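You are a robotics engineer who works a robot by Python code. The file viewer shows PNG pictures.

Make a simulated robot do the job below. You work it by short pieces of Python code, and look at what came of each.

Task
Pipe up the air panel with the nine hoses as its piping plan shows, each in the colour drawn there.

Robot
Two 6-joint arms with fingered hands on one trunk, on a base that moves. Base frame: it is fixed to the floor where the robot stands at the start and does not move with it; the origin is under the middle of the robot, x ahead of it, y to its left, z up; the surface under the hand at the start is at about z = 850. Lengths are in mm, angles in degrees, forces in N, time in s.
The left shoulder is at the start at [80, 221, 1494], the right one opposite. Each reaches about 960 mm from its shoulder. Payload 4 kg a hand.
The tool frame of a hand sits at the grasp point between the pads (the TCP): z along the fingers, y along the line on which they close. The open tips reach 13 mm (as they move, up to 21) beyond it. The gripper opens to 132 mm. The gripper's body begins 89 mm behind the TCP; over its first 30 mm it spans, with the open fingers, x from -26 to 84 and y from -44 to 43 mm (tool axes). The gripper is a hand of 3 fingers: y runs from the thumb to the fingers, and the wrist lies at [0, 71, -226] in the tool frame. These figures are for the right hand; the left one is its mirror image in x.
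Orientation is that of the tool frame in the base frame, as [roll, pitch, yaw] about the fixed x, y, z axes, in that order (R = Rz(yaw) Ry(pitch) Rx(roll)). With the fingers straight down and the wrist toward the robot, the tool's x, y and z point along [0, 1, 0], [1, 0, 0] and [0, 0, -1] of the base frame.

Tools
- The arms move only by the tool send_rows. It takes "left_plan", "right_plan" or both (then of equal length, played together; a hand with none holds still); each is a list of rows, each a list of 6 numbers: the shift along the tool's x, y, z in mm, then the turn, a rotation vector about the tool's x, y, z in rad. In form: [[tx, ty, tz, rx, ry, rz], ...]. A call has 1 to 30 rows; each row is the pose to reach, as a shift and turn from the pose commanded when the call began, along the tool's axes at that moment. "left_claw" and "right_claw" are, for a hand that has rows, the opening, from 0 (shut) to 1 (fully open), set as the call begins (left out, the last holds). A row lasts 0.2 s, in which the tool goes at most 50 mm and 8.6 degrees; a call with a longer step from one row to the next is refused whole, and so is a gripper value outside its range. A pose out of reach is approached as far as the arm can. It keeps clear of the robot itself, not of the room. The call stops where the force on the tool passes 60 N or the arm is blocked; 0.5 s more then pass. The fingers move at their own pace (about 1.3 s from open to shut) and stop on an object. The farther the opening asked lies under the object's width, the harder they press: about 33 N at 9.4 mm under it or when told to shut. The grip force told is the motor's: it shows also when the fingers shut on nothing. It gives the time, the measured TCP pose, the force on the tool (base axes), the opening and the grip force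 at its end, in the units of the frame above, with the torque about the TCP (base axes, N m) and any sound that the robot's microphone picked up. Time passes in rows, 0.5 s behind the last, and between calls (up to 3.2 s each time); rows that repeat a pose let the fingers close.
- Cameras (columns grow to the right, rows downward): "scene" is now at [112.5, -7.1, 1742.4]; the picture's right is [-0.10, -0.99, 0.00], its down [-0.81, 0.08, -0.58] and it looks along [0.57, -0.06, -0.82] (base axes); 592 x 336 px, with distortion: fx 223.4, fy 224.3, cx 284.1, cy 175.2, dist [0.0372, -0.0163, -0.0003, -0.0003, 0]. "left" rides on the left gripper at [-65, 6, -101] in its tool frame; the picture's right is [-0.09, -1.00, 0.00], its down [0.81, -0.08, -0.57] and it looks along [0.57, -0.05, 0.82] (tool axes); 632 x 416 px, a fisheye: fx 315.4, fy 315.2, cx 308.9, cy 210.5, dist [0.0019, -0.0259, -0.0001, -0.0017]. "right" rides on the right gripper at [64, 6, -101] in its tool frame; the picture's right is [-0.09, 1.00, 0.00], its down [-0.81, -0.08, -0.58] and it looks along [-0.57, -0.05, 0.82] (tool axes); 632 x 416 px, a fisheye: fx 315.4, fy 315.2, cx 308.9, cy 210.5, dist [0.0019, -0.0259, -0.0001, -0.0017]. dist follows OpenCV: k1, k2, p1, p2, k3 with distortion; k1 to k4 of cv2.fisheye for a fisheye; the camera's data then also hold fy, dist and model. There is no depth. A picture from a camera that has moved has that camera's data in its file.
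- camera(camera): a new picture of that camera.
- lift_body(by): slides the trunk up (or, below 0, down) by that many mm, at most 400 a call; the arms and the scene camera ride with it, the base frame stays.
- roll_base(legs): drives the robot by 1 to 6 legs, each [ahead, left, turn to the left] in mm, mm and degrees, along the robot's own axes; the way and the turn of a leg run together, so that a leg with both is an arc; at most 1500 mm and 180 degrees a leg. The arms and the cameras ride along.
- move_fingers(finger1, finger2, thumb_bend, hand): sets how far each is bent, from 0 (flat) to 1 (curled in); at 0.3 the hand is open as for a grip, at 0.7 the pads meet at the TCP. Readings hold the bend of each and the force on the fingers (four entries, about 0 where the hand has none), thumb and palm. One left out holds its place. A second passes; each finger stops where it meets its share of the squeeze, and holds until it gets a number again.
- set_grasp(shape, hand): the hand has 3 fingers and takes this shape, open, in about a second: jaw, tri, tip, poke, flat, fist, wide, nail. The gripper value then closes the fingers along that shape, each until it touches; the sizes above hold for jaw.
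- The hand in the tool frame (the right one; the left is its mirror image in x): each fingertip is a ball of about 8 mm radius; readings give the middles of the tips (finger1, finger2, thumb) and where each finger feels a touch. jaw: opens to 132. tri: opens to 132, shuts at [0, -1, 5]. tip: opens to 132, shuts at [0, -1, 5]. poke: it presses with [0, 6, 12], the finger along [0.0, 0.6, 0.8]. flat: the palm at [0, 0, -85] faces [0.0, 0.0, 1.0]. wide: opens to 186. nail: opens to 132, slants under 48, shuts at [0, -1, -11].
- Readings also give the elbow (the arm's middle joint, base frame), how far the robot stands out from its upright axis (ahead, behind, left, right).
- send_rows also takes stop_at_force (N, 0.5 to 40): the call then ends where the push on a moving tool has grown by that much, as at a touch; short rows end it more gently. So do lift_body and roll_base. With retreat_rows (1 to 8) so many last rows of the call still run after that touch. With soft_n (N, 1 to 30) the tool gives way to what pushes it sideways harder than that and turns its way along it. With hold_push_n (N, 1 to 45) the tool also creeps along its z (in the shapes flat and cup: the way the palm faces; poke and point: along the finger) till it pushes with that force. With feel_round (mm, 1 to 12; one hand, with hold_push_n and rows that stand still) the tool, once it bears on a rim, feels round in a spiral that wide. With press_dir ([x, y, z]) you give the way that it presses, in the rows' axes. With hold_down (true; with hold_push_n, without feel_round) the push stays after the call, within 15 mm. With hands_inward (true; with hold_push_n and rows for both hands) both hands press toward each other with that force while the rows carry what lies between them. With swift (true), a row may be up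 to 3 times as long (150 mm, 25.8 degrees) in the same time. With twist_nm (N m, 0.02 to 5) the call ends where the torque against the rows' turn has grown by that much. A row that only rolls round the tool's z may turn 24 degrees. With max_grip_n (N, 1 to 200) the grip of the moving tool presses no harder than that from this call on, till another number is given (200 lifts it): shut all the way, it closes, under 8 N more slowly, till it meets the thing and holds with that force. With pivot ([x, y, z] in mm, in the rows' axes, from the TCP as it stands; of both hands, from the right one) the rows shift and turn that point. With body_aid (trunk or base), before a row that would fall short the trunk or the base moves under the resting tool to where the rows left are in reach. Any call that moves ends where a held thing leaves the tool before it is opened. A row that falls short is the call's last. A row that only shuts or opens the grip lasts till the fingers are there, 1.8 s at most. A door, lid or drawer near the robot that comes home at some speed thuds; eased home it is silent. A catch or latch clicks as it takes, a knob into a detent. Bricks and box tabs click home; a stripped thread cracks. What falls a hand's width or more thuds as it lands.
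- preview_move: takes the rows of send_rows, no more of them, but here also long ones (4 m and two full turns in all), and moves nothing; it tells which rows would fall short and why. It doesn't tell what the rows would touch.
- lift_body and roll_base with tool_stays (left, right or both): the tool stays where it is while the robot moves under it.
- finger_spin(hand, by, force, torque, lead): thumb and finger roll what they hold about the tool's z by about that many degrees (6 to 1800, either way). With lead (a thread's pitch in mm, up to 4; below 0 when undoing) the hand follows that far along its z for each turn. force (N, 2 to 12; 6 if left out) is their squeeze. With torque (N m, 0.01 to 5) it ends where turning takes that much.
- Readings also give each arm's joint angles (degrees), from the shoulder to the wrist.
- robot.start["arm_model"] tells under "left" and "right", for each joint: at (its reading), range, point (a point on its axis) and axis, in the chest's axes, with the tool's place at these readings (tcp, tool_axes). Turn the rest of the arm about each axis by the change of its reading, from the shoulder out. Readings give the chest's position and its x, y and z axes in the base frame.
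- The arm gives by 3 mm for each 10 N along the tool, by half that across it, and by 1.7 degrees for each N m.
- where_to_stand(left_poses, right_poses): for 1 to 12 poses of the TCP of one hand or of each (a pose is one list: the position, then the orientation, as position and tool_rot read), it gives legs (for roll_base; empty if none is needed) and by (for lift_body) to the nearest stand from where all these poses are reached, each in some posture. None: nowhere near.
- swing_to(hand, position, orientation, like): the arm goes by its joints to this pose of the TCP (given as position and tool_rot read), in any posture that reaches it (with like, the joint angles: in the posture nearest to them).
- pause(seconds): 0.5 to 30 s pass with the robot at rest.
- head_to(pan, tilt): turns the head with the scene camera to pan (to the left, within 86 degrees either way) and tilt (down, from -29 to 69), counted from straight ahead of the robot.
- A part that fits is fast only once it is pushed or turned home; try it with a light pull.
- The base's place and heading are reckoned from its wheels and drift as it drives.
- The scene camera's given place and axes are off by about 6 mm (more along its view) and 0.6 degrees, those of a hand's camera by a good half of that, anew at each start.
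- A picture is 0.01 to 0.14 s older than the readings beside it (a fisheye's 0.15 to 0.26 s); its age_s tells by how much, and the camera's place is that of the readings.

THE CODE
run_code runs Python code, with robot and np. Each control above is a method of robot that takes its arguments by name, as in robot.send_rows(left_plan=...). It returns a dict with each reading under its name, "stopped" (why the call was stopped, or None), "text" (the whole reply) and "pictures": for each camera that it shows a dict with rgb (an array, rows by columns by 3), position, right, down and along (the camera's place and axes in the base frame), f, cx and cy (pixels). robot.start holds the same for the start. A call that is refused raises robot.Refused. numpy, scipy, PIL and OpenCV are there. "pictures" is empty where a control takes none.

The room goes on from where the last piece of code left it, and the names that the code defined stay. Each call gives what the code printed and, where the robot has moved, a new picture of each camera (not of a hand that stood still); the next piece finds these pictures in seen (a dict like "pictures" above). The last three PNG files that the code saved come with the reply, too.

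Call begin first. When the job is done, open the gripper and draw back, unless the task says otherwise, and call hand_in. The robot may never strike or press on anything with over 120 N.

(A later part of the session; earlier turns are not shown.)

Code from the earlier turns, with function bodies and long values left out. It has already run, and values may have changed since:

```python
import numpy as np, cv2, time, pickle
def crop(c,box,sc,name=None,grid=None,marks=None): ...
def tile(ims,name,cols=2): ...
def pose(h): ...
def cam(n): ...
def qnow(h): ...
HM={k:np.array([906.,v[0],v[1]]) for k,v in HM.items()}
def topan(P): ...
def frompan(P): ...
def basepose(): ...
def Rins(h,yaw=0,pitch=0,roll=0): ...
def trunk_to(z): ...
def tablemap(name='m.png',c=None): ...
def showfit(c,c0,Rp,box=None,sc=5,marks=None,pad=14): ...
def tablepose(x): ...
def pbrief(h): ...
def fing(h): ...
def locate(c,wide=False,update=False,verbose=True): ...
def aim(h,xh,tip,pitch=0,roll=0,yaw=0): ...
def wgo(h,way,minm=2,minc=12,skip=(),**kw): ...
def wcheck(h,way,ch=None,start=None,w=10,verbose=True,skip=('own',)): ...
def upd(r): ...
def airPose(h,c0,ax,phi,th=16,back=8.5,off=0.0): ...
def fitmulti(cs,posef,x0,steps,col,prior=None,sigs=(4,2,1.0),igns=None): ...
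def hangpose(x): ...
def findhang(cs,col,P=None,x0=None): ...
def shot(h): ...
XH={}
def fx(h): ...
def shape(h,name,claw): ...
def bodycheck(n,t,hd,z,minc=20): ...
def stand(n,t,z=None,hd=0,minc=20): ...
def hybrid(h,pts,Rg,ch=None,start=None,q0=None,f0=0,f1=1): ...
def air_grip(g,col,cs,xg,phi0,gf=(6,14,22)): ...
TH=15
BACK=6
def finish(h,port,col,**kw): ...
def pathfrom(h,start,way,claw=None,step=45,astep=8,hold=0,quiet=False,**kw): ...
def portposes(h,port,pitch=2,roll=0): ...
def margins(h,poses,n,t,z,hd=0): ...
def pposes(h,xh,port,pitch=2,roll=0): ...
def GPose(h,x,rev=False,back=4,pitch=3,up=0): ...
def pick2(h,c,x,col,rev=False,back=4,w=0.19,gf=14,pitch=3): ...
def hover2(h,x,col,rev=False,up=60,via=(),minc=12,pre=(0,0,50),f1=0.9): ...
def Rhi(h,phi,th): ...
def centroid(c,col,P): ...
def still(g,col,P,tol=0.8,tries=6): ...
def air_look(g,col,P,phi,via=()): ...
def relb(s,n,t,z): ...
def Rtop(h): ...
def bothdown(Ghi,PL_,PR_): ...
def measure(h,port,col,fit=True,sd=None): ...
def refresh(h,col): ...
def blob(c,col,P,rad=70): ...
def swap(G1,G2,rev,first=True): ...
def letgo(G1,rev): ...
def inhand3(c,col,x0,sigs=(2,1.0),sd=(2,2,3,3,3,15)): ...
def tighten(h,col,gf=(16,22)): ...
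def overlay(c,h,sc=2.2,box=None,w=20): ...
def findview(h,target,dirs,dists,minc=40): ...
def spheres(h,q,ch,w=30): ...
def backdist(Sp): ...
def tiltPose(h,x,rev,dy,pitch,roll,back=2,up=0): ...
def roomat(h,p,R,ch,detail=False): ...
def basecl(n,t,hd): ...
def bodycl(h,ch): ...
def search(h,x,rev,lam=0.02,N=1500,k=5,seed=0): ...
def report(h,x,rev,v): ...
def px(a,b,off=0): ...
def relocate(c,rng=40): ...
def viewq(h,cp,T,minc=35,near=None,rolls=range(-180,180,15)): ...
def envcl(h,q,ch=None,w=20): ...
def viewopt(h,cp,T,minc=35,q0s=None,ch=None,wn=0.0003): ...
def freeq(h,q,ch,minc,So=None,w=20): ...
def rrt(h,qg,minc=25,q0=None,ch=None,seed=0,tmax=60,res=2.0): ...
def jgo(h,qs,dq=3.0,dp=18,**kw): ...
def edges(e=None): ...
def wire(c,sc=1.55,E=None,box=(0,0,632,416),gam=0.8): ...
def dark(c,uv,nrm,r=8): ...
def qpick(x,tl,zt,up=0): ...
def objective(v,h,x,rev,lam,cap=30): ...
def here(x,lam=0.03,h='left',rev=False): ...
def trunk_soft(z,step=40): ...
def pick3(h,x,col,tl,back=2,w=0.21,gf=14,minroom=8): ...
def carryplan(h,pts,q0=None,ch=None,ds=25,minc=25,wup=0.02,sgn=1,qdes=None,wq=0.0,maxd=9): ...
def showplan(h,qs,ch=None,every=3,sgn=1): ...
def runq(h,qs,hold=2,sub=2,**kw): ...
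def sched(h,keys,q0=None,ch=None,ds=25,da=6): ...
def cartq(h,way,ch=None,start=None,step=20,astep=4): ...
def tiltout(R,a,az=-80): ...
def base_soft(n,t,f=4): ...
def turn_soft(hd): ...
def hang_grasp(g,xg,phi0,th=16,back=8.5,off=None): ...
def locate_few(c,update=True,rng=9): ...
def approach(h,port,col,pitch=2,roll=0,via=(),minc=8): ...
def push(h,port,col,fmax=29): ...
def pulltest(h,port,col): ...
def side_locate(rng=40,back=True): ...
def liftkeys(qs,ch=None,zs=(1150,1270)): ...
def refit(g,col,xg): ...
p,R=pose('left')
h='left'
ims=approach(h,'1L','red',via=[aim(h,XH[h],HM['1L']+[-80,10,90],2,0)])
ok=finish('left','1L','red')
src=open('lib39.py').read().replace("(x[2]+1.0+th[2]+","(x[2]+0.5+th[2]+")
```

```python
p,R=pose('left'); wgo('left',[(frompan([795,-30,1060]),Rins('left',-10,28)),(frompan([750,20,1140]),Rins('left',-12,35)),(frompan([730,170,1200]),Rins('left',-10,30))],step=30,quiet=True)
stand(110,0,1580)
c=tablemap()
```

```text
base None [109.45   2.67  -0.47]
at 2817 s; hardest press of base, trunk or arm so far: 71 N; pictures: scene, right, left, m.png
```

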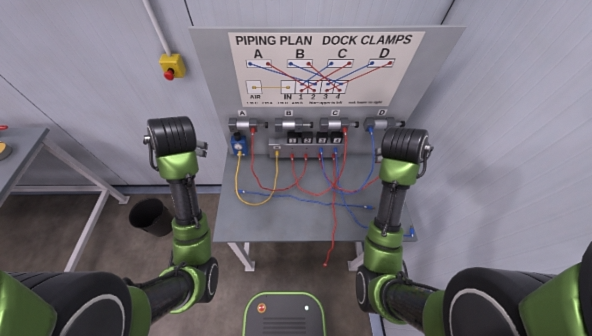

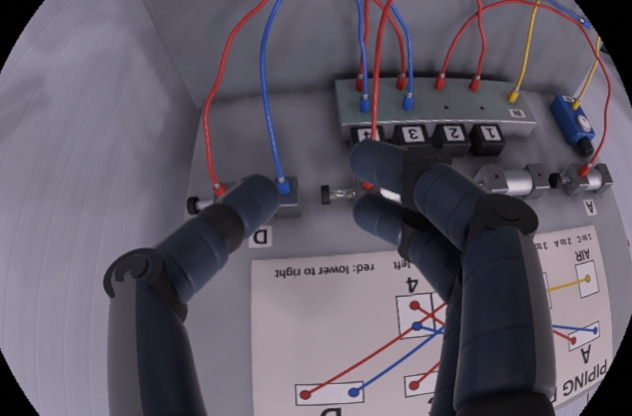

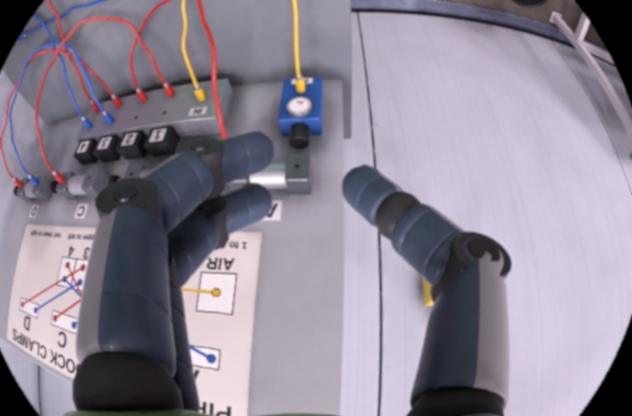

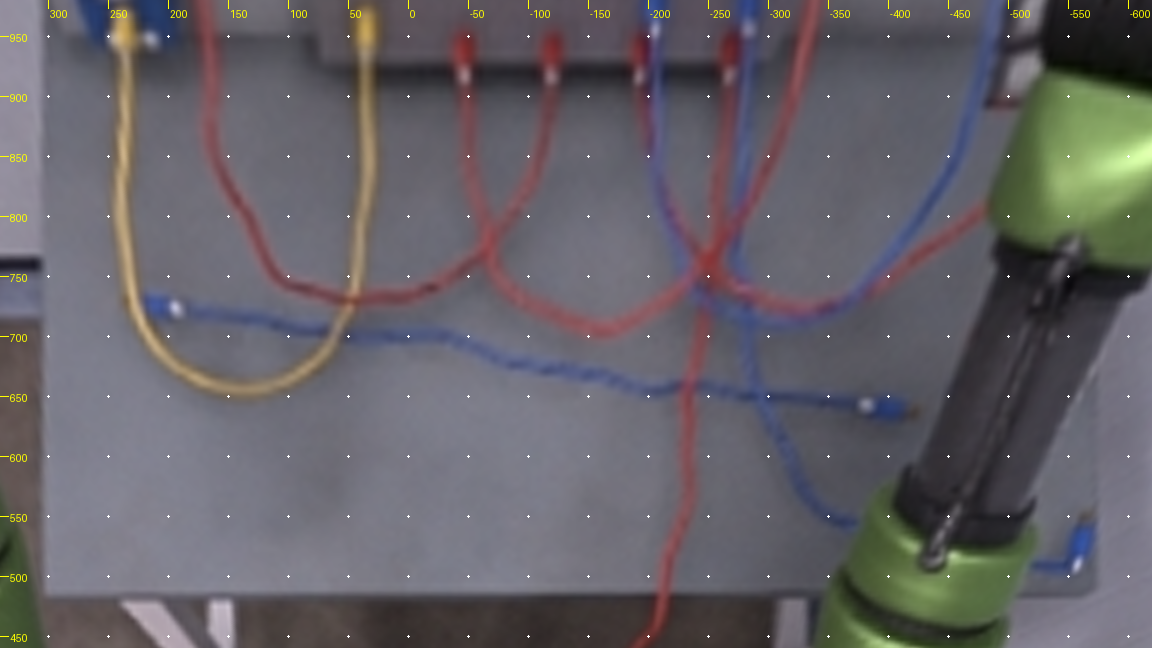

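```python
x=np.array([639,-398,-96.])
ps=[GPose('right',x,True,up=u) for u in(0,60,110)]+[GPose('right',[625,-520,-92],True,up=50),GPose('right',[625,-520,-85],True,up=150)]
for n,t,z in[(110,0,1470),(110,60,1470),(110,120,1470),(60,60,1470),(110,120,1520),(60,0,1520)]: print(n,t,z,[a[0] for a in margins('right',ps,n,t,z)])
print(qnow('right'),pbrief('right'))
```

```text
110 0 1470 [12, 10, 9, 32, 33]
110 60 1470 [22, 19, 16, 39, 33]
110 120 1470 [30, 26, 23, 45, 34]
60 60 1470 [19, 16, 14, 37, 37]
110 120 1520 [34, 29, 26, 44, 41]
60 0 1520 [12, 10, 8, 33, 34]
[   5.8    6.3  131.8  -37.6 -101.  -104.9] right pan=[ 639.36 -331.09 1243.48] F=[-0.42 -0.38 -0.5 ] w=27.6 g=0.0 stop=None
at 2817 s; hardest press of base, trunk or arm so far: 71 N; pictures: none, as the robot has not moved
```

```python
stand(110,110)
shape('right','nail',0.2)
wgo('right',hybrid('right',[(600,-300,1230),(590,-400,1150)],Rins('right',95,0)),step=30,quiet=True)
trunk_to(1520)
c,x,e=hover2('right',[639,-398,-96],'blue',rev=True,up=45,pre=(-25,0,50))
showfit(c,*tablepose(x),sc=4).save('a.png')
assert e<0.16
im=pick2('right',c,x,'blue',rev=True,back=2); im.save('b.png')
```

```text
base None [108.62 103.52  -0.37]
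plug [ 637.79 -398.95  -98.06] 0.11
plug [ 637.81 -397.63  -98.4 ] 0.13
touch z 849.2 [None, None, [-5.6, -20.1, -2.4]]
 shut tips=[[12.2, 12.3, -11.2], [-11.9, 14.1, -11.4], [0.1, -14.4, -11.8]] ff=[2.7, 2.6, 0.0, 0.1, 5.1, 0.0] touch=[[11.5, 7.3, -7.6], [-12.2, 8.0, -8.2], [-1.0, -8.6, -9.1]]
 lifted tips=[[12.2, 12.1, -11.2], [-12.2, 11.6, -11.7], [-0.3, -13.7, -12.3]] ff=[1.3, 1.8, 0.0, 0.0, 2.7, 0.0] touch=[[11.5, 7.7, -4.4], [-10.7, 6.1, -5.3], [0.5, -5.7, -9.8]]
right pan=[ 638.14 -397.81  859.78] F=[ 0.37 -0.62 -0.7 ] w=8.0 g=14.1 stop=None tips=[[12.2, 12.1, -11.2], [-12.2, 11.6, -11.7], [0.2, -11.0, -13.3]] ff=[5.6, 6.1, 0.1, 0.0, 10.8, 0.0] touch=[[11.2, 6.2, -3.8], [-10.1, 5.4, -4.6], [0.0, -5.3, -9.4]]
in hand [ -1.7   -0.6    7.73 181.01   1.54   3.96] 0.173
at 2849 s; hardest press of base, trunk or arm so far: 71 N; pictures: scene, right, left, a.png, b.png
```

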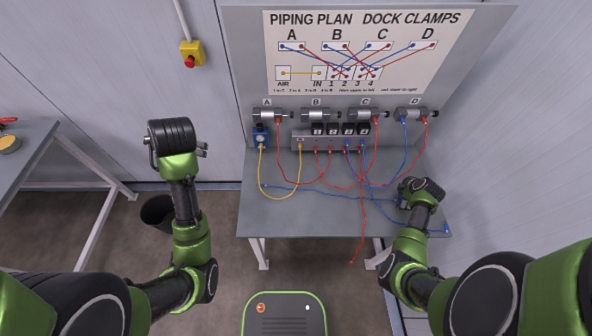

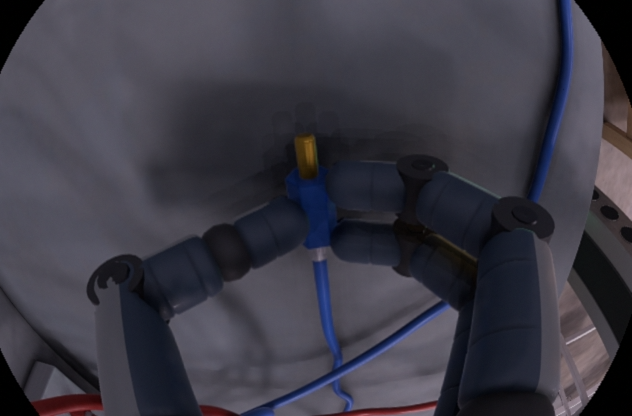

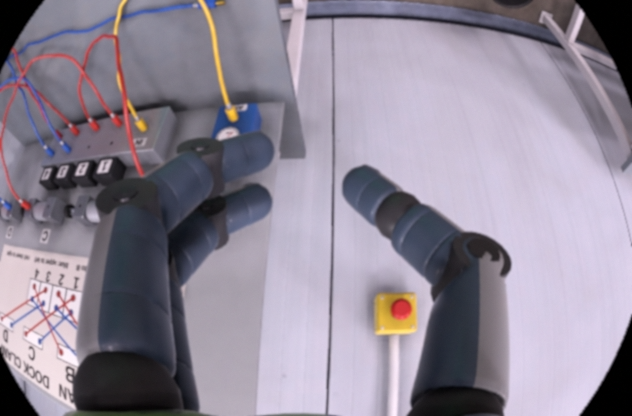

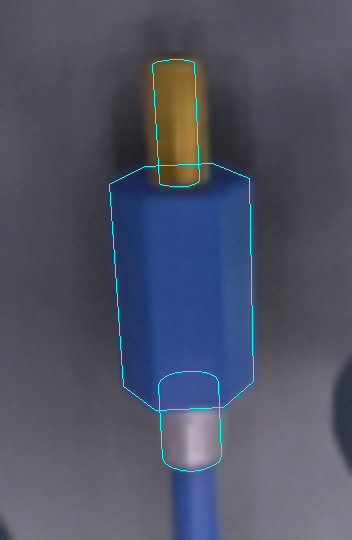

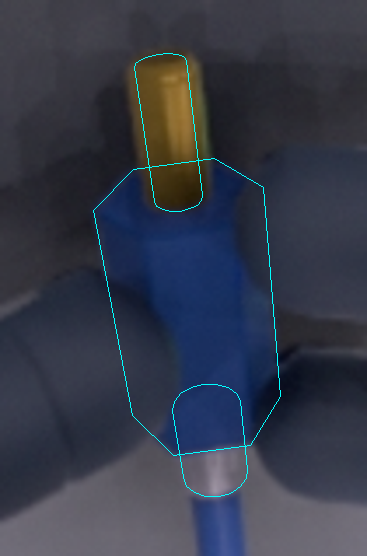

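```python
p,R=pose('right'); wgo('right',[(frompan([630,-470,870]),R),(frompan([625,-535,880]),R),(frompan([630,-530,1000]),Rins('right',90,0))],step=10,quiet=True,stop_at_force=4)
bodycheck(*basepose(),1585); trunk_to(1585); print(fing('right'))
w=hybrid('right',[(640,-510,1200),(650,-480,1330)],Rhi('right',5,15)); wcheck('right',w); wgo('right',w,step=15,astep=5,hold=2,stop_at_force=4)
print(fing('right'))
c=cam('scene'); crop(c,[260,90,520,300],4,'a.png')
```

```text
tips=[[12.0, 10.8, -10.7], [-12.0, 11.4, -10.8], [-0.3, -11.6, -12.0]] ff=[6.5, 7.2, 0.1, 0.0, 13.1, 0.0] touch=[[10.3, 5.9, -3.8], [-10.1, 5.4, -4.1], [0.0, -7.2, -8.7]]
margin (4.5, array([ 650., -480., 1330.]), array([  61.,   26.,   93.,   88., -111.,   36.])) clear (35, 'rwall', 31, array([ 650., -480., 1330.])) jump 3
right pan=[ 648.46 -480.61 1331.88] F=[ 0.39 -0.22  0.3 ] w=6.8 g=13.4 stop=None
tips=[[12.4, 10.8, -11.5], [-12.0, 11.4, -10.8], [-0.3, -11.6, -12.0]] ff=[7.0, 6.5, 0.0, 0.1, 12.8, 0.0] touch=[[9.4, 5.7, -3.8], [-9.9, 5.5, -3.7], [0.2, -7.1, -9.3]]
at 2874 s; hardest press of base, trunk or arm so far: 71 N; pictures: scene, right, left, a.png
```

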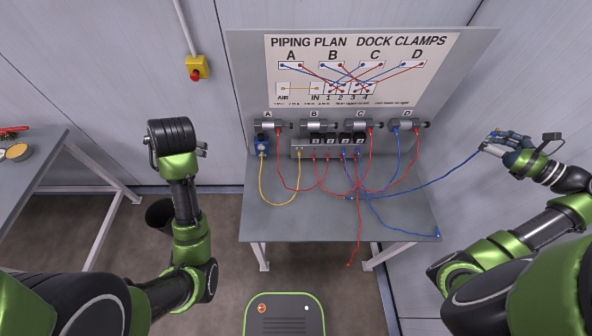

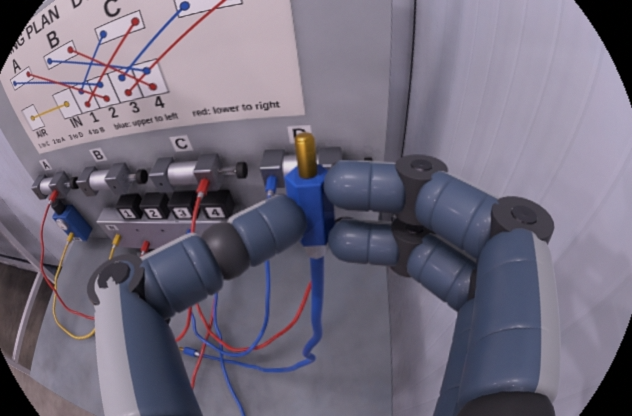

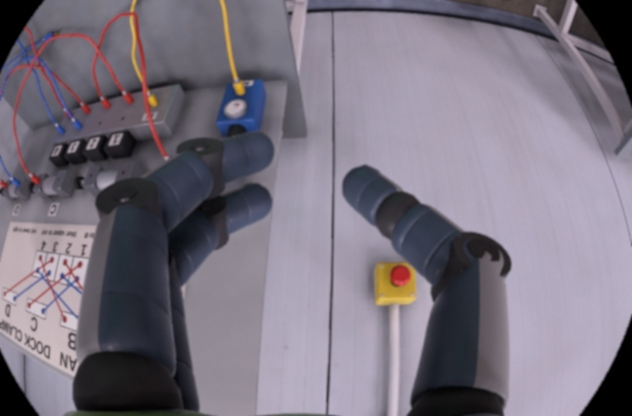

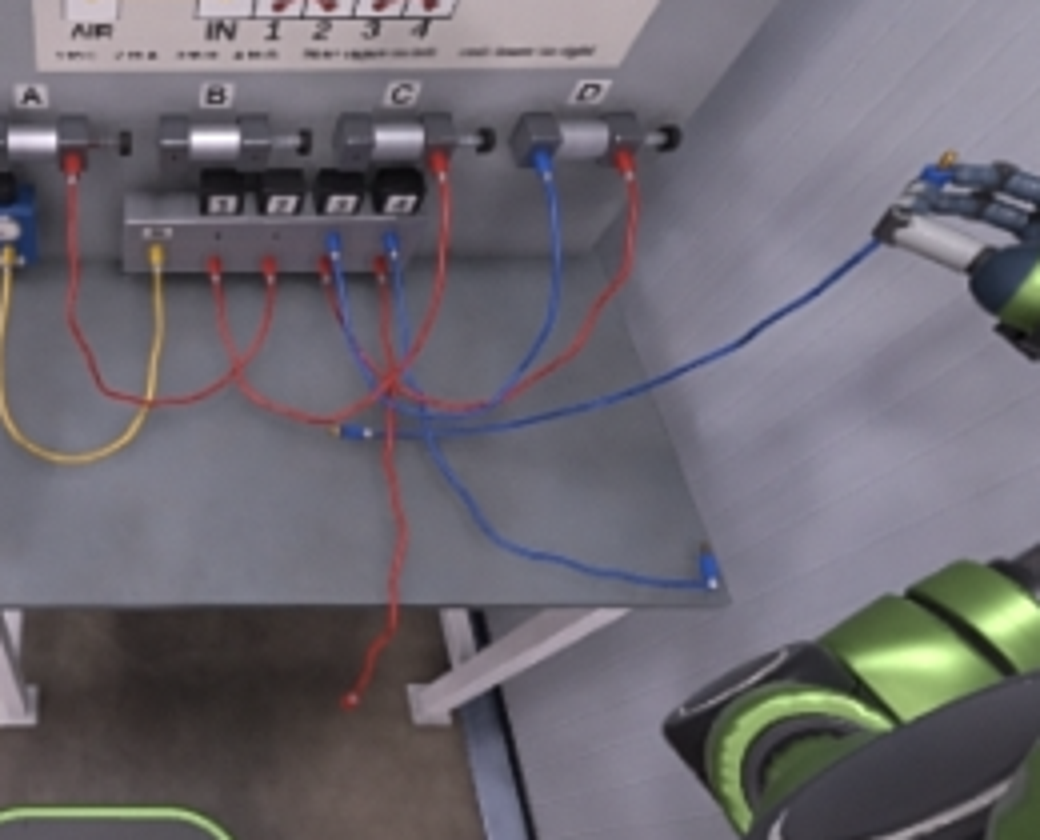

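```python
w=hybrid('right',[(650,-480,1450),(650,-450,1600)],Rhi('right',0,5)); wcheck('right',w); wgo('right',w,step=10,astep=5,hold=3,stop_at_force=4)
c=cam('scene'); crop(c,[260,90,520,300],4,'a.png')
```

```text
margin (5.2, array([ 649., -481., 1345.]), array([  61.,   26.,   95.,   89., -110.,   38.])) clear (37, 'rwall', 31, array([ 649., -481., 1345.])) jump 2
right pan=[ 651.3  -448.71 1598.28] F=[-0.19  0.11  0.3 ] w=7.1 g=14.3 stop=None
at 2887 s; hardest press of base, trunk or arm so far: 71 N; pictures: scene, right, a.png
```

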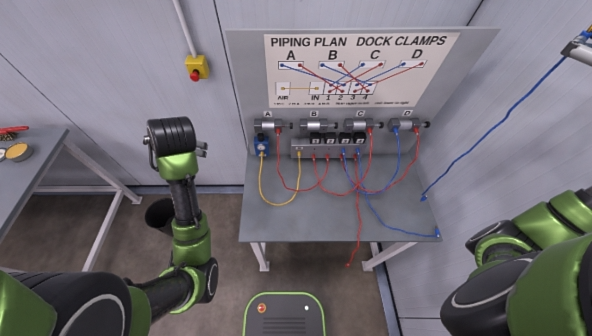

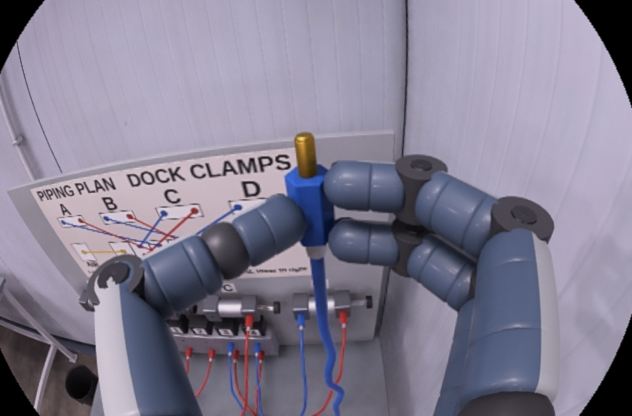

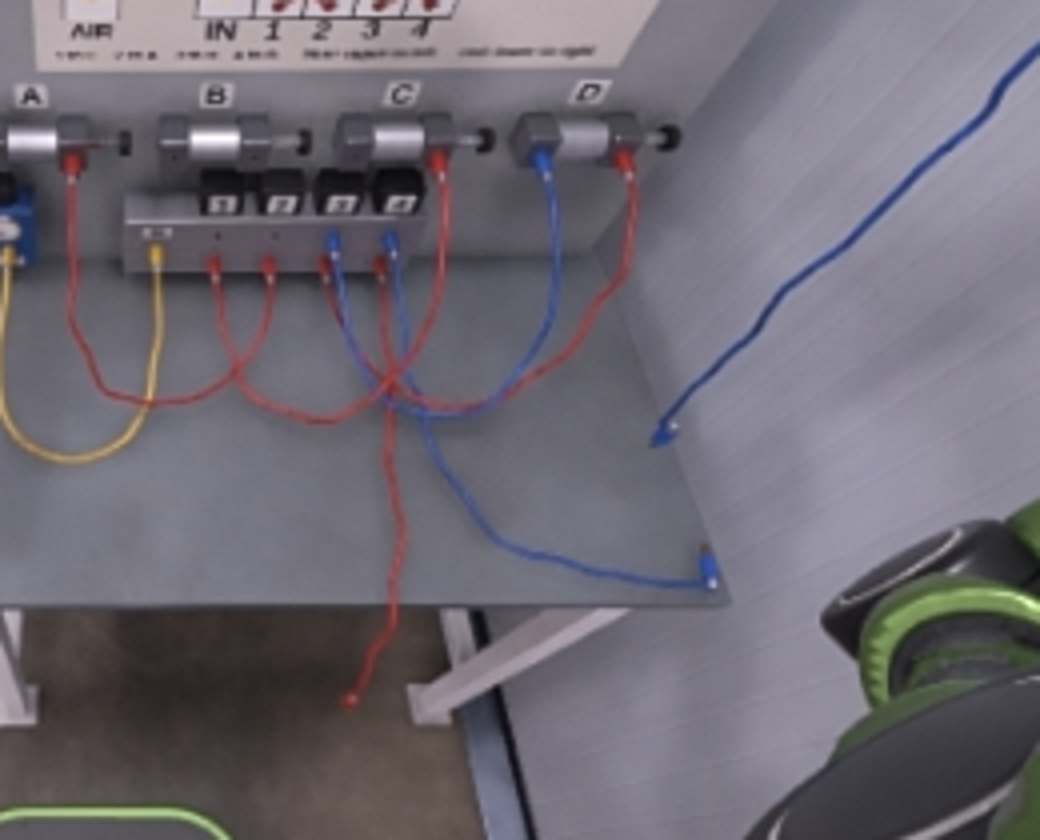

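```python
w=hybrid('right',[(660,-200,1610),relb(1,670,-32,1610)],Rhi('right',45,8)); wgo('right',w,step=15,astep=5,hold=2,quiet=True)
base_soft(105,-70)
upd(robot.pause(seconds=25)); P=topan(pose('right')[0])+[-14,-8,-607]; print(P)
cs,xg,e=air_look('left','blue',P,-35,via=[(600,100,1120)])
```

```text
base None [106.24 -69.96  -0.37] left pan=[ 637.49  202.12 1284.28] F=[ 0.58 -0.43 -1.  ] w=27.6 g=0.0 stop=None
[ 632.61 -112.48 1002.98]
  swing px 0.3
locate: no holes
locate: no holes
hang [ 635.22 -111.27 1000.64    0.76   -0.76   26.62] 0.119
at 2941 s; hardest press of base, trunk or arm so far: 71 N; pictures: scene, right, left, a.png
```

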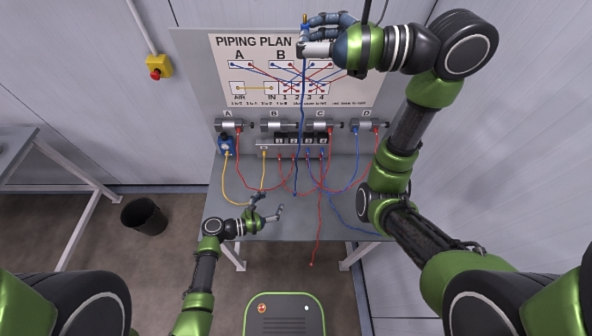

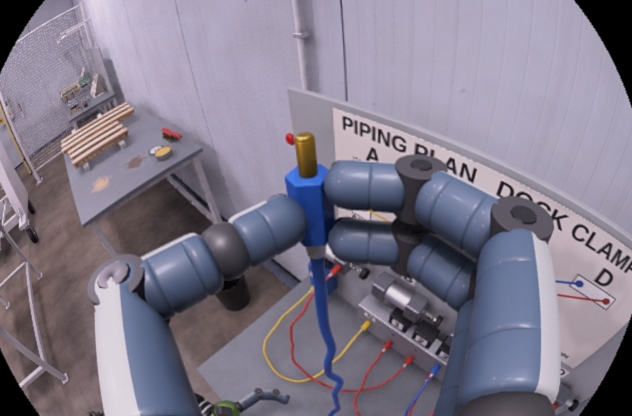

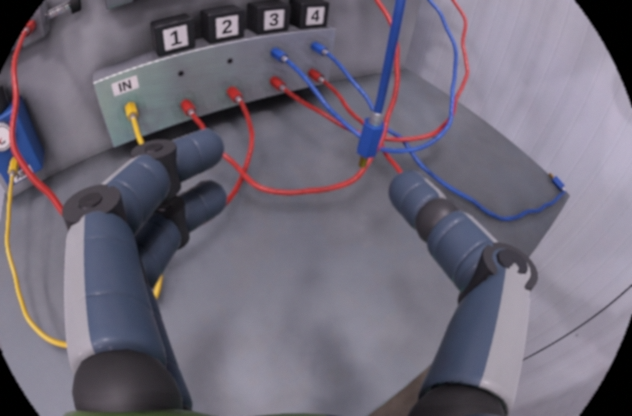

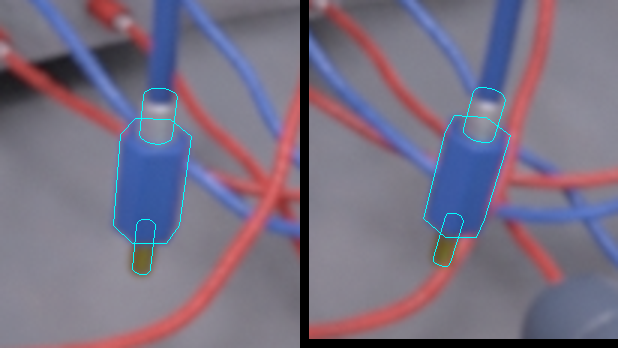

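```python
src='''
def air_look(g,col,P,phi,via=()):
    shape(g,'jaw',0.5)
    p,R=airPose(g,P+[0,0,5],[0,0,-1],phi,TH,BACK); p=p-90*R[:,2]
    wgo(g,hybrid(g,list(via)+[topan(p)],R),claw=0.5,hold=3,quiet=True)
    still(g,col,P)
    cs=[]
    for d in([0,0,0],[0,-40,0],[0,45,0]):
        if any(d): pathfrom(g,pose(g),[(p+R@np.array(d,float),R)],step=20,hold=3,quiet=True)
        c=shot(g)
        if not any(d): locate_few(c)
        cs.append(locate(c,verbose=False) or c)
    xg,e=findhang(cs,col,P); print('hang',xg,round(e,3),[list(c.get('ob',[])) for c in cs])
    tile([showfit(c,*hangpose(xg),sc=3,pad=25) for c in cs],'a.png',3)
    return cs,xg,e
def refit(g,col,xg):
    cd=shot(g); cd=locate(cd,verbose=False) or cd
    x2,e=fitmulti([cd],hangpose,xg,[.4,.4,.4,1.5,1.5,4],col,prior=lambda x:(x-xg)/[1,1,1,1,1,10],sigs=(2,1),igns=[cd['fm']]); return cd,x2,e
'''
open('lib57.py','w').write(src); exec(src)
cs,xg,e=air_look('left','blue',xg[:3],-35)
assert e<0.2
im=air_grip('left','blue',cs,xg,-40,gf=(6,10)); im.save('b.png')
```

```text
swing px 1.1
  swing px 0.2
locate_few ['1U', '2U'] x [-1.5   2.83  0.01 -0.   -0.    0.06] err 0.02
hang [ 634.32 -110.14 1000.36    1.06   -0.48   15.05] 0.116 [['1U', '2U'], ['1U', '2U'], ['1U', '2U']]
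phi -45 [ -9.  -0.  73.  82. -74.  -6.] 41
margin (36.2, array([ 597.,  -74., 1021.]), array([ -4.,  -8.,  83.,  80., -79.,  -4.])) clear (147, 'table', 49, array([ 632., -108., 1008.])) jump 3
  [ 634.97 -110.15 1000.91    0.99   -1.21   12.44] 0.088
  [ 634.16 -110.28 1000.91    0.74   -1.01   13.49] 0.101 off [ 0.43 -0.69 -1.07]
  [ 633.88 -109.92 1001.04    0.6    -1.17   14.55] 0.094 off [-0.26 -0.45 -0.39]
  grip 6 [  6.07  -0.81  -5.53   1.96 -14.4   35.22] 0.103
  grip 10 [  5.96  -0.79  -5.2    2.1  -14.11  34.81] 0.102
left pan=[ 631.11 -107.13 1006.88] F=[ 0.35 -1.12  0.2 ] w=9.3 g=9.9 stop=None tips=[[-12.3, 10.6, 4.8], [12.0, 14.2, 4.8], [-0.1, -13.0, 2.9]] ff=[4.3, 4.2, 0.0, 0.1, 8.9, 0.0] touch=[[-8.8, 5.5, 3.9], [11.2, 8.7, 4.1], [0.8, -5.9, 3.6]]
at 2972 s; hardest press of base, trunk or arm so far: 71 N; pictures: scene, left, a.png, b.png
```

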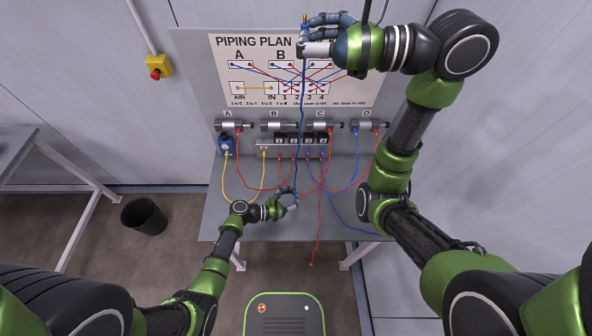

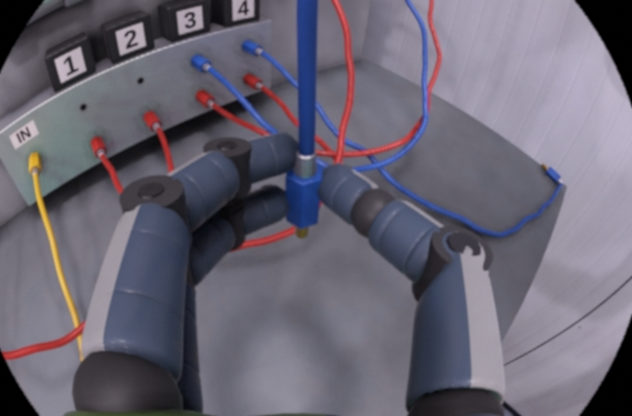

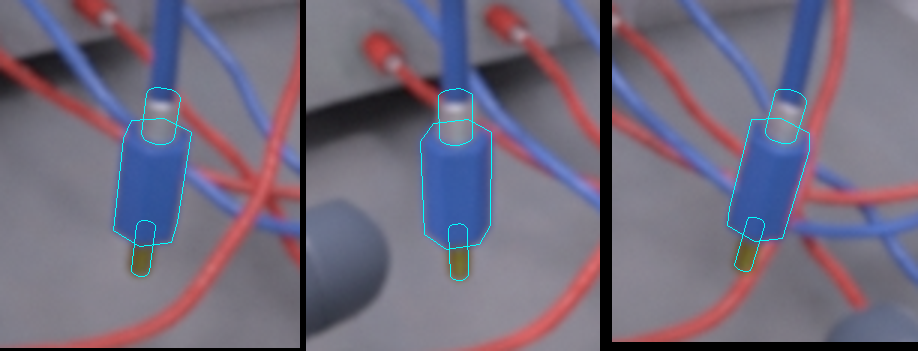

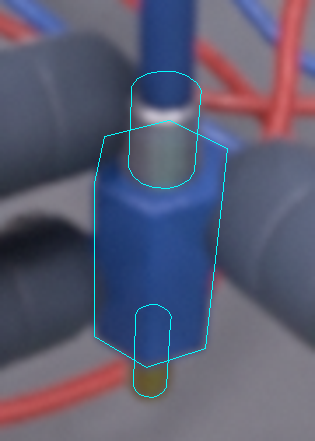

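```python
import inspect, os
import re,ast,glob
def libs():
    fs=glob.glob('/workdir/runs/start0/lib*.py')
    return sorted(fs,key=lambda f:int(re.sub(r'\D','',os.path.basename(f)) or 1))
def src(*names):
    for name in names:
        fn=globals().get(name)
        last=None
        for f in libs():
            t=open(f).read()
            try: tr=ast.parse(t)
            except Exception: continue
            for nd in tr.body:
                if isinstance(nd,ast.FunctionDef) and nd.name==name:
                    last=(f,ast.get_source_segment(t,nd),nd.lineno)
        if last: print('#',os.path.basename(last[0]),last[2], 'live line',fn.__code__.co_firstlineno if fn else None); print(last[1])
        else: print('# none',name)
src('swap','letgo','air_look','air_grip','bothdown')
```

```text
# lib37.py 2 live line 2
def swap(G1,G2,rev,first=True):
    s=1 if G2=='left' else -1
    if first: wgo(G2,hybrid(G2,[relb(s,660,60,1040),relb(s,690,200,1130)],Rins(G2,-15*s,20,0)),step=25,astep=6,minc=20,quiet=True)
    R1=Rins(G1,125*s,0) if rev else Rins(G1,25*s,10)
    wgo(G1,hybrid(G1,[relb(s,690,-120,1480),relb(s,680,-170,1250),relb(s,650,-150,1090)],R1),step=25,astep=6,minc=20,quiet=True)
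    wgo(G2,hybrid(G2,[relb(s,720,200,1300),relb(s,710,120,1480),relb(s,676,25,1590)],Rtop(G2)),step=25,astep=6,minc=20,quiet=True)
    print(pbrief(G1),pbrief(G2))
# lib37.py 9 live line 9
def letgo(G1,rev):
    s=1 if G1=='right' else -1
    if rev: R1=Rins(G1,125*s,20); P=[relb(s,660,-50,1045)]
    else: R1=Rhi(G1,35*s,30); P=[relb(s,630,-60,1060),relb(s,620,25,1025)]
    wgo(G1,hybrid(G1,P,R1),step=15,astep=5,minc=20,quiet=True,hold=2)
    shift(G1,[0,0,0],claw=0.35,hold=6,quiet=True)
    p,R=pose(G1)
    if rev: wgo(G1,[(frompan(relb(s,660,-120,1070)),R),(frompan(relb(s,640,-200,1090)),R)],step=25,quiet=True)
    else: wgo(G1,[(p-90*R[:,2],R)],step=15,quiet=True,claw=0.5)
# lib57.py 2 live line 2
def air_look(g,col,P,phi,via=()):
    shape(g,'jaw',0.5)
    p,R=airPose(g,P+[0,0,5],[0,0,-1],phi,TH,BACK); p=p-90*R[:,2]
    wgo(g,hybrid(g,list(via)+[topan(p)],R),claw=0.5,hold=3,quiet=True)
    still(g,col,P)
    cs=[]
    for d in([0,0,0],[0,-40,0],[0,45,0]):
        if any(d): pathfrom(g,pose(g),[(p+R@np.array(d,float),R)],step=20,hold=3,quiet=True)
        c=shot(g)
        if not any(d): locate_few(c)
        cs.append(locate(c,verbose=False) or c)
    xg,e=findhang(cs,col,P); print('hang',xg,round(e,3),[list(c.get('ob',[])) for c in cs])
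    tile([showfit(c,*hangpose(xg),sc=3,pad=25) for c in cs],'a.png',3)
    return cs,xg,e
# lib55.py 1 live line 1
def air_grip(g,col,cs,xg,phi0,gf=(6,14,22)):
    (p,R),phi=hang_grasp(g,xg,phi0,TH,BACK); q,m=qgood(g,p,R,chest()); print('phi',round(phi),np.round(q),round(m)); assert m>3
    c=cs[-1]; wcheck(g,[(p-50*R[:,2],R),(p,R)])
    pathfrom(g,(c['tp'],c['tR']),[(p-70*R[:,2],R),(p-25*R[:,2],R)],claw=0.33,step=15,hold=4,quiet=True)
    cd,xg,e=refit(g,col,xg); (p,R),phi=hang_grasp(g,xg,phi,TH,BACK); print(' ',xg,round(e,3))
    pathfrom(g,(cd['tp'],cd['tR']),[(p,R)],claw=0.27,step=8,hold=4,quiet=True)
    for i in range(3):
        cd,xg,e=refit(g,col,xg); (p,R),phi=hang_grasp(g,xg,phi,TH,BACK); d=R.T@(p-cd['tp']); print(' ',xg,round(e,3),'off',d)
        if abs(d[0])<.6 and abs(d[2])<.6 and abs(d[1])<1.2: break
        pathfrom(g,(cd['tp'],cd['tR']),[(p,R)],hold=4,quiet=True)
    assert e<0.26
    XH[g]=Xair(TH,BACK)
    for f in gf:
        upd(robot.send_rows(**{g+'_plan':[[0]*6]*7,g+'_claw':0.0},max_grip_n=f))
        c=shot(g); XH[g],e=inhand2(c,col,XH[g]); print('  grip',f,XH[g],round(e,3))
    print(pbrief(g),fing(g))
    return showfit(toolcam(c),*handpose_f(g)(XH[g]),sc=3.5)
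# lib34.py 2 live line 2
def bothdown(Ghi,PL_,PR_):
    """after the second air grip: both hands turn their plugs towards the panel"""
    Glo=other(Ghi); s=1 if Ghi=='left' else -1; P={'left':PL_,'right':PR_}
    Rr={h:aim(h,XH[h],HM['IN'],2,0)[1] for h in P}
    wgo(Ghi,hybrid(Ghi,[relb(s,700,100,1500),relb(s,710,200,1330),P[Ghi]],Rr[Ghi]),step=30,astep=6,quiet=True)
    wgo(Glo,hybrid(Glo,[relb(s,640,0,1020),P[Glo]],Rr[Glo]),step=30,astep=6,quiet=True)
at 2972 s; hardest press of base, trunk or arm so far: 71 N; pictures: none, as the robot has not moved
```

```python
swap('right','left',True)
print(fing('left'),fing('right'))
```

```text
right pan=[ 624.98 -217.76 1088.38] F=[-0.3  -0.09  0.  ] w=6.7 g=14.3 stop=None left pan=[ 649.13  -41.41 1589.18] F=[-0.37  0.62 -0.6 ] w=8.8 g=6.8 stop=None
tips=[[-12.3, 11.5, 4.9], [12.0, 14.2, 4.8], [-0.1, -13.0, 2.9]] ff=[4.2, 3.4, 0.1, 0.0, 7.3, 0.0] touch=[[-9.5, 6.9, 3.3], [10.6, 8.3, 5.2], [-0.4, -5.9, 4.1]] tips=[[12.4, 10.8, -11.5], [-12.0, 11.4, -10.8], [-0.5, -12.4, -12.2]] ff=[6.3, 6.7, 0.0, 0.0, 12.4, 0.0] touch=[[11.6, 5.5, -3.7], [-8.6, 5.4, -4.2], [-0.2, -7.9, -9.2]]
at 3000 s; hardest press of base, trunk or arm so far: 71 N; pictures: scene, right, left
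```

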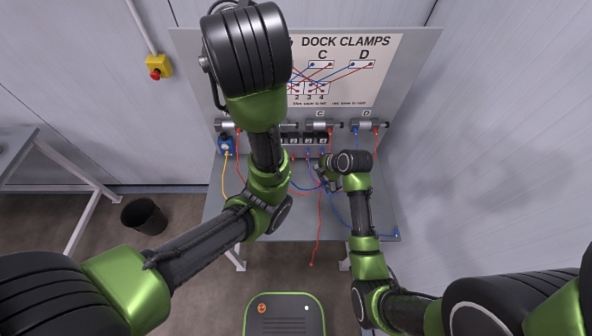

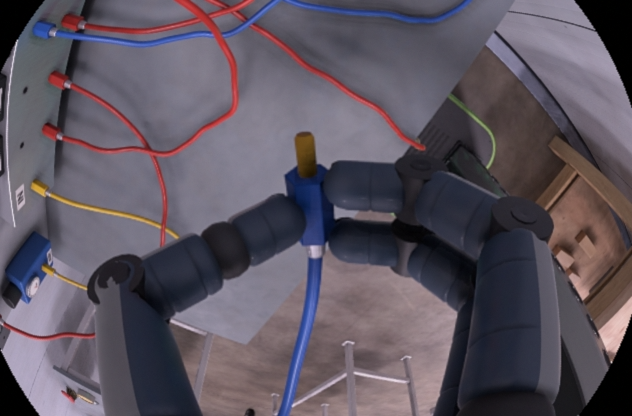

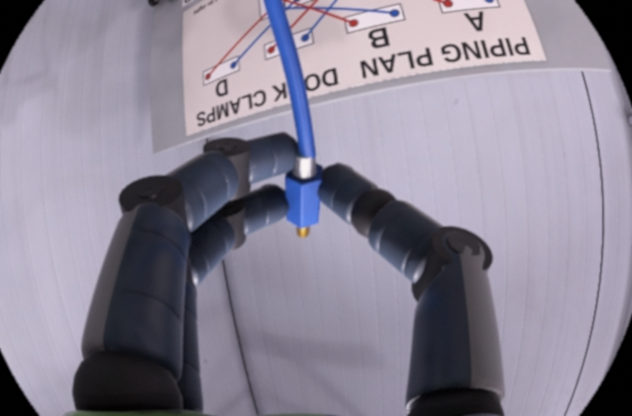

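```python
letgo('right',True)
upd(robot.pause(seconds=28))
P=topan(pose('left')[0])+np.array([-50,22,-595.]); print(P)
cs,xg,e=air_look('right','blue',P,35)
```

```text
[598.83 -19.49 994.78]
  swing px 0.2
locate_few ['1U', '2U'] x [-0.47  0.31  0.02  0.01 -0.   -0.01] err 0.02
hang [607.39 -19.53 994.61  -1.99   0.81 -13.68] 0.109 [['1U', '2U'], ['1U', '2U'], ['1U', '2U']]
at 3050 s; hardest press of base, trunk or arm so far: 71 N; pictures: scene, right, a.png
```

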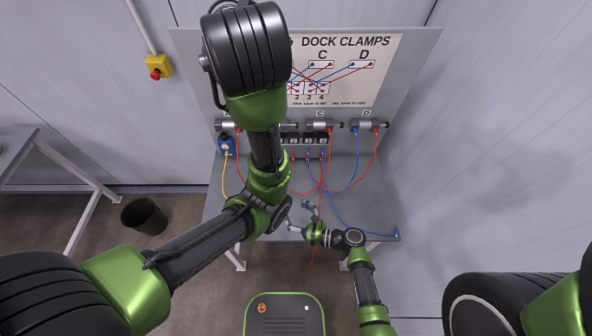

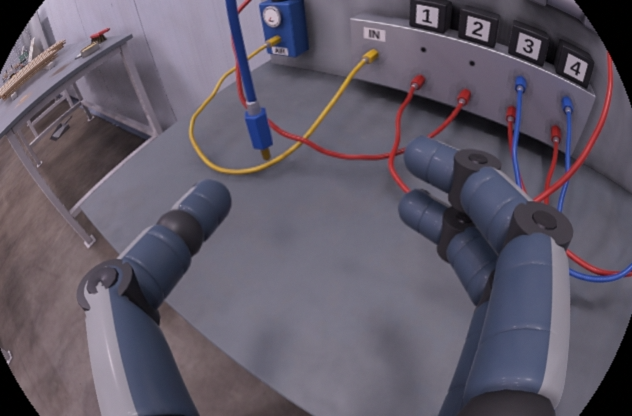

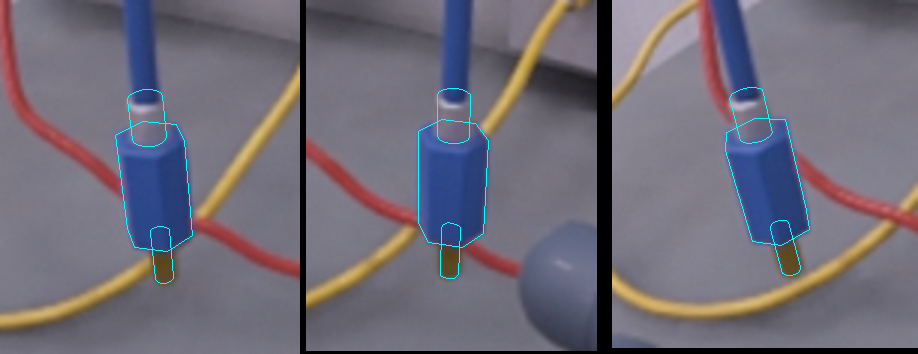

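```python
im=air_grip('right','blue',cs,xg,38,gf=(6,11))
tile([im],'a.png',1)
src('tighten','approach','finish','aim','portposes','margins','align','step_in','release','seated','refresh')
```

```text
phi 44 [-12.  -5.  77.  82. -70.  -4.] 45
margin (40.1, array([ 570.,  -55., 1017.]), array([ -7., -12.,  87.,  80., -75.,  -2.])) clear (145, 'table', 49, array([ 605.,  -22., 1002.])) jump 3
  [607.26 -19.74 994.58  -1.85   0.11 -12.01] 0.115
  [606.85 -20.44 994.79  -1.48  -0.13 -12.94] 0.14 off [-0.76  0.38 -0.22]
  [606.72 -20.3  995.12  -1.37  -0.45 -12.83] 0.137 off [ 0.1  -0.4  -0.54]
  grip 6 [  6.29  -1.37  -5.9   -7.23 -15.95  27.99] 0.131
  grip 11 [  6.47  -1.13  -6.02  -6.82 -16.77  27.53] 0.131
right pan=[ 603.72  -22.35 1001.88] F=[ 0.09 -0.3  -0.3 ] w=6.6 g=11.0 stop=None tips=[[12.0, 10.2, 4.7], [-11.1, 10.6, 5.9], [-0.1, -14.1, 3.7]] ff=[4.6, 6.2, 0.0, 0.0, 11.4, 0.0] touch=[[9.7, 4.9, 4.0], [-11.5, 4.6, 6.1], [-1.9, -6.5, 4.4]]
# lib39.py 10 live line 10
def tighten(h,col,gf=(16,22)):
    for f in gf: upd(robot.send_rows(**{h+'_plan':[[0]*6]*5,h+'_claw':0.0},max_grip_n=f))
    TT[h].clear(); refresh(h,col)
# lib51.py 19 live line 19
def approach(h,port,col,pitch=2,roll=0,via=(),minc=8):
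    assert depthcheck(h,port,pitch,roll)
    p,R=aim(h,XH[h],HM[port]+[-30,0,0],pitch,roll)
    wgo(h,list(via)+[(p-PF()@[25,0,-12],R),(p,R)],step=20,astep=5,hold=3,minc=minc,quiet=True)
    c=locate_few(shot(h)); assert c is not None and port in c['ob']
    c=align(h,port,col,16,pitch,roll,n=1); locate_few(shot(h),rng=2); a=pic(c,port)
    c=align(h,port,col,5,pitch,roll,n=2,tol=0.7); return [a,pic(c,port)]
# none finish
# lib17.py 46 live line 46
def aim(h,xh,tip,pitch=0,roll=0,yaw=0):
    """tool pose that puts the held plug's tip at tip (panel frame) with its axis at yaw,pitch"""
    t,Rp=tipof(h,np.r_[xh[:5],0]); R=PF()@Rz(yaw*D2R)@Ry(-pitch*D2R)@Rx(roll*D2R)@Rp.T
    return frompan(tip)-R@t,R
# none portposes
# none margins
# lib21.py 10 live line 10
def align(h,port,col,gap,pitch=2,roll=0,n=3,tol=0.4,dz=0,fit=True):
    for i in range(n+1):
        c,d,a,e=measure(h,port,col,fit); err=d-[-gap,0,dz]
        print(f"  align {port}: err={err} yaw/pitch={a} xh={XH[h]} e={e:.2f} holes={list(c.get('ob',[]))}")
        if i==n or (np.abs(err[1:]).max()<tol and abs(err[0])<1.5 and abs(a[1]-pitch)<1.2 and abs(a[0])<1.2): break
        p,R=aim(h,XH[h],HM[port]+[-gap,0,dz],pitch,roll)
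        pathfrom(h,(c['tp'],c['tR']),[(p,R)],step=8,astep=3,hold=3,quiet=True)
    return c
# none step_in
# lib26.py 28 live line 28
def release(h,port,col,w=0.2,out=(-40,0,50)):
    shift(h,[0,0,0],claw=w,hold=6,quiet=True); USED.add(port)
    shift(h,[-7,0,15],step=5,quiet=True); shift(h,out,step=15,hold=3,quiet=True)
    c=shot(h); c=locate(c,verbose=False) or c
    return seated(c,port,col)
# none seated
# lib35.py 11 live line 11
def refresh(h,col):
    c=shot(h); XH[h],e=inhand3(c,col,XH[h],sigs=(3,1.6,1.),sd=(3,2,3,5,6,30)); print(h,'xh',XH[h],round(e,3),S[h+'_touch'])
at 3059 s; hardest press of base, trunk or arm so far: 71 N; pictures: scene, right, a.png
```

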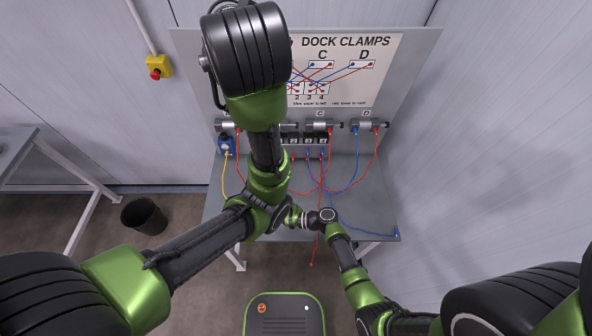

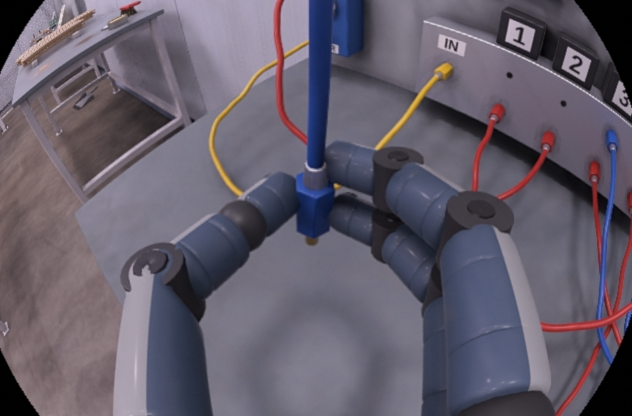

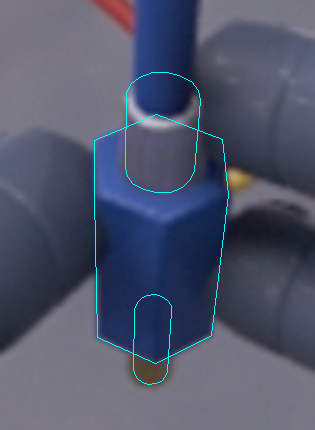

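```python
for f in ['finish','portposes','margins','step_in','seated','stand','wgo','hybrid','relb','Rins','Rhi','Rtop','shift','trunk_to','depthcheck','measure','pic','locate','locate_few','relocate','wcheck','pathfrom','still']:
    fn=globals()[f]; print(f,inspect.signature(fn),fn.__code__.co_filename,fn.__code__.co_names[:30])
import subprocess
print(subprocess.run("grep -n 'def finish\|def step_in\|def seated\|def margins\|def portposes' /workdir/runs/start0/*.py; wc /workdir/runs/start0/now.json /workdir/runs/start0/printed.txt",shell=True,capture_output=True,text=True).stdout)
```

```text
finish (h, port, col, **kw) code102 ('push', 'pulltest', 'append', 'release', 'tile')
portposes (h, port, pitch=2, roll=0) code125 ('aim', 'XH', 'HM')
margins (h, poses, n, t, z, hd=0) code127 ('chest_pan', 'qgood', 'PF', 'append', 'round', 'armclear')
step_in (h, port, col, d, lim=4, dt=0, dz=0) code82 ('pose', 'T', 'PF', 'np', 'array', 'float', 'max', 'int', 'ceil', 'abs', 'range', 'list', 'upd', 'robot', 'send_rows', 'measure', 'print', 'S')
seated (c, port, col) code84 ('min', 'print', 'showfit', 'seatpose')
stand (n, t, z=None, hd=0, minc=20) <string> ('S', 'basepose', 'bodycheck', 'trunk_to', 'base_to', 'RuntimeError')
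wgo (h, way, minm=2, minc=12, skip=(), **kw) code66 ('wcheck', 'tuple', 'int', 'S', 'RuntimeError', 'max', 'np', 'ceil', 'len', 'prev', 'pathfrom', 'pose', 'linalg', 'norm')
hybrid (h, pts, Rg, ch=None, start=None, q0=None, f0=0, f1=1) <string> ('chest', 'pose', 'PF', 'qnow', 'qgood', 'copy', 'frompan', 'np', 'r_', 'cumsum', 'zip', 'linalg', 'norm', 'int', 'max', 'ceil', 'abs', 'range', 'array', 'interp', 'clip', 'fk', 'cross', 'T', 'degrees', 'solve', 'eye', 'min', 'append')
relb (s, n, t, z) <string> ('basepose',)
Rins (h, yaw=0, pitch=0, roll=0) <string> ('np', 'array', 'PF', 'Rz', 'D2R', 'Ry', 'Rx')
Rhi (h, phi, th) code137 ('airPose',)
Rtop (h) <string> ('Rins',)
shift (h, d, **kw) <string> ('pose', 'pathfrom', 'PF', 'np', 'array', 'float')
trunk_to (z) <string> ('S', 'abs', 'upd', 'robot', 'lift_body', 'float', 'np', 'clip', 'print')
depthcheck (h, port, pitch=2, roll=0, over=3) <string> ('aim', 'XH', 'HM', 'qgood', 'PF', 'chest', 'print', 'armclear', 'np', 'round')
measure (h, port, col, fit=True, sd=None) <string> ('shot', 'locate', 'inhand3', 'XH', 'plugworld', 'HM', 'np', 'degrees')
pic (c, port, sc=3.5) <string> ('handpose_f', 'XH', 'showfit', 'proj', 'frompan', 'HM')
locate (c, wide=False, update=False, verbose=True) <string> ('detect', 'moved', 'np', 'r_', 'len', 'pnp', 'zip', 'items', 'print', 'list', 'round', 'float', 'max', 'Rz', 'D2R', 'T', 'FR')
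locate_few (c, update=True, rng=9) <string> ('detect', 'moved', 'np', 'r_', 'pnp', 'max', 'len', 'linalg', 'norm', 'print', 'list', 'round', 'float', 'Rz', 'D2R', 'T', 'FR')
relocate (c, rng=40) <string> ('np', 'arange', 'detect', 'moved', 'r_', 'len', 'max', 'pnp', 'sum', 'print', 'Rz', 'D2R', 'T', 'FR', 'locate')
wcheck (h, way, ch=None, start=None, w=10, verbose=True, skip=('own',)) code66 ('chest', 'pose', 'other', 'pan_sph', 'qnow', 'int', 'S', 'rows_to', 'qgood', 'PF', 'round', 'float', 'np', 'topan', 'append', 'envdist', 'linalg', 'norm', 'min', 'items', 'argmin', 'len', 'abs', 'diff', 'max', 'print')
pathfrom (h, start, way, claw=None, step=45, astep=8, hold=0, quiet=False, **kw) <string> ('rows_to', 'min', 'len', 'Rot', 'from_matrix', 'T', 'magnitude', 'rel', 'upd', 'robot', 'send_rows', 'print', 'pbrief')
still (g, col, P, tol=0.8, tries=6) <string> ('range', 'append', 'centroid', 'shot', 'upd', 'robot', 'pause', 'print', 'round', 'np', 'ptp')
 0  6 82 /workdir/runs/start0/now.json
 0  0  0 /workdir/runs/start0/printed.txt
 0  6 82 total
at 3059 s; hardest press of base, trunk or arm so far: 71 N; pictures: none, as the robot has not moved
```

```python
bothdown('left',[690,140,1170],[670,-80,1100])
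refresh('left','blue'); refresh('right','blue')
for st in [(190,25,1520),(190,50,1520),(200,25,1540),(180,50,1540),(190,75,1530)]:
    print(st,'R2U',margins('right',portposes('right','2U',2,0),*st))
for st in [(150,-40,1580),(150,0,1580),(150,40,1580),(170,40,1580),(170,80,1580),(190,25,1580),(190,50,1560)]:
    print(st,'LAL',margins('left',portposes('left','AL',2,0),*st))
```

```text
margin (6.5, array([ 670.,  -80., 1100.]), array([ -35.,   18.,   90.,  -48., -108.,  -72.])) clear (10, 'arm', 48, array([ 670.,  -80., 1100.])) jump 3
Traceback (most recent call last):
  File "code259", line 1, in <module>
    bothdown('left',[690,140,1170],[670,-80,1100])
    ~~~~~~~~^^^^^^^^^^^^^^^^^^^^^^^^^^^^^^^^^^^^^^
  File "code66", line 5, in wgo
    wcheck(h,way,skip=tuple(skip)+('own',)); raise RuntimeError('path check failed')
                                             ^^^^^^^^^^^^^^^^^^^^^^^^^^^^^^^^^^^^^^^
RuntimeError: path check failed
at 3063 s; hardest press of base, trunk or arm so far: 71 N; pictures: scene, left
```

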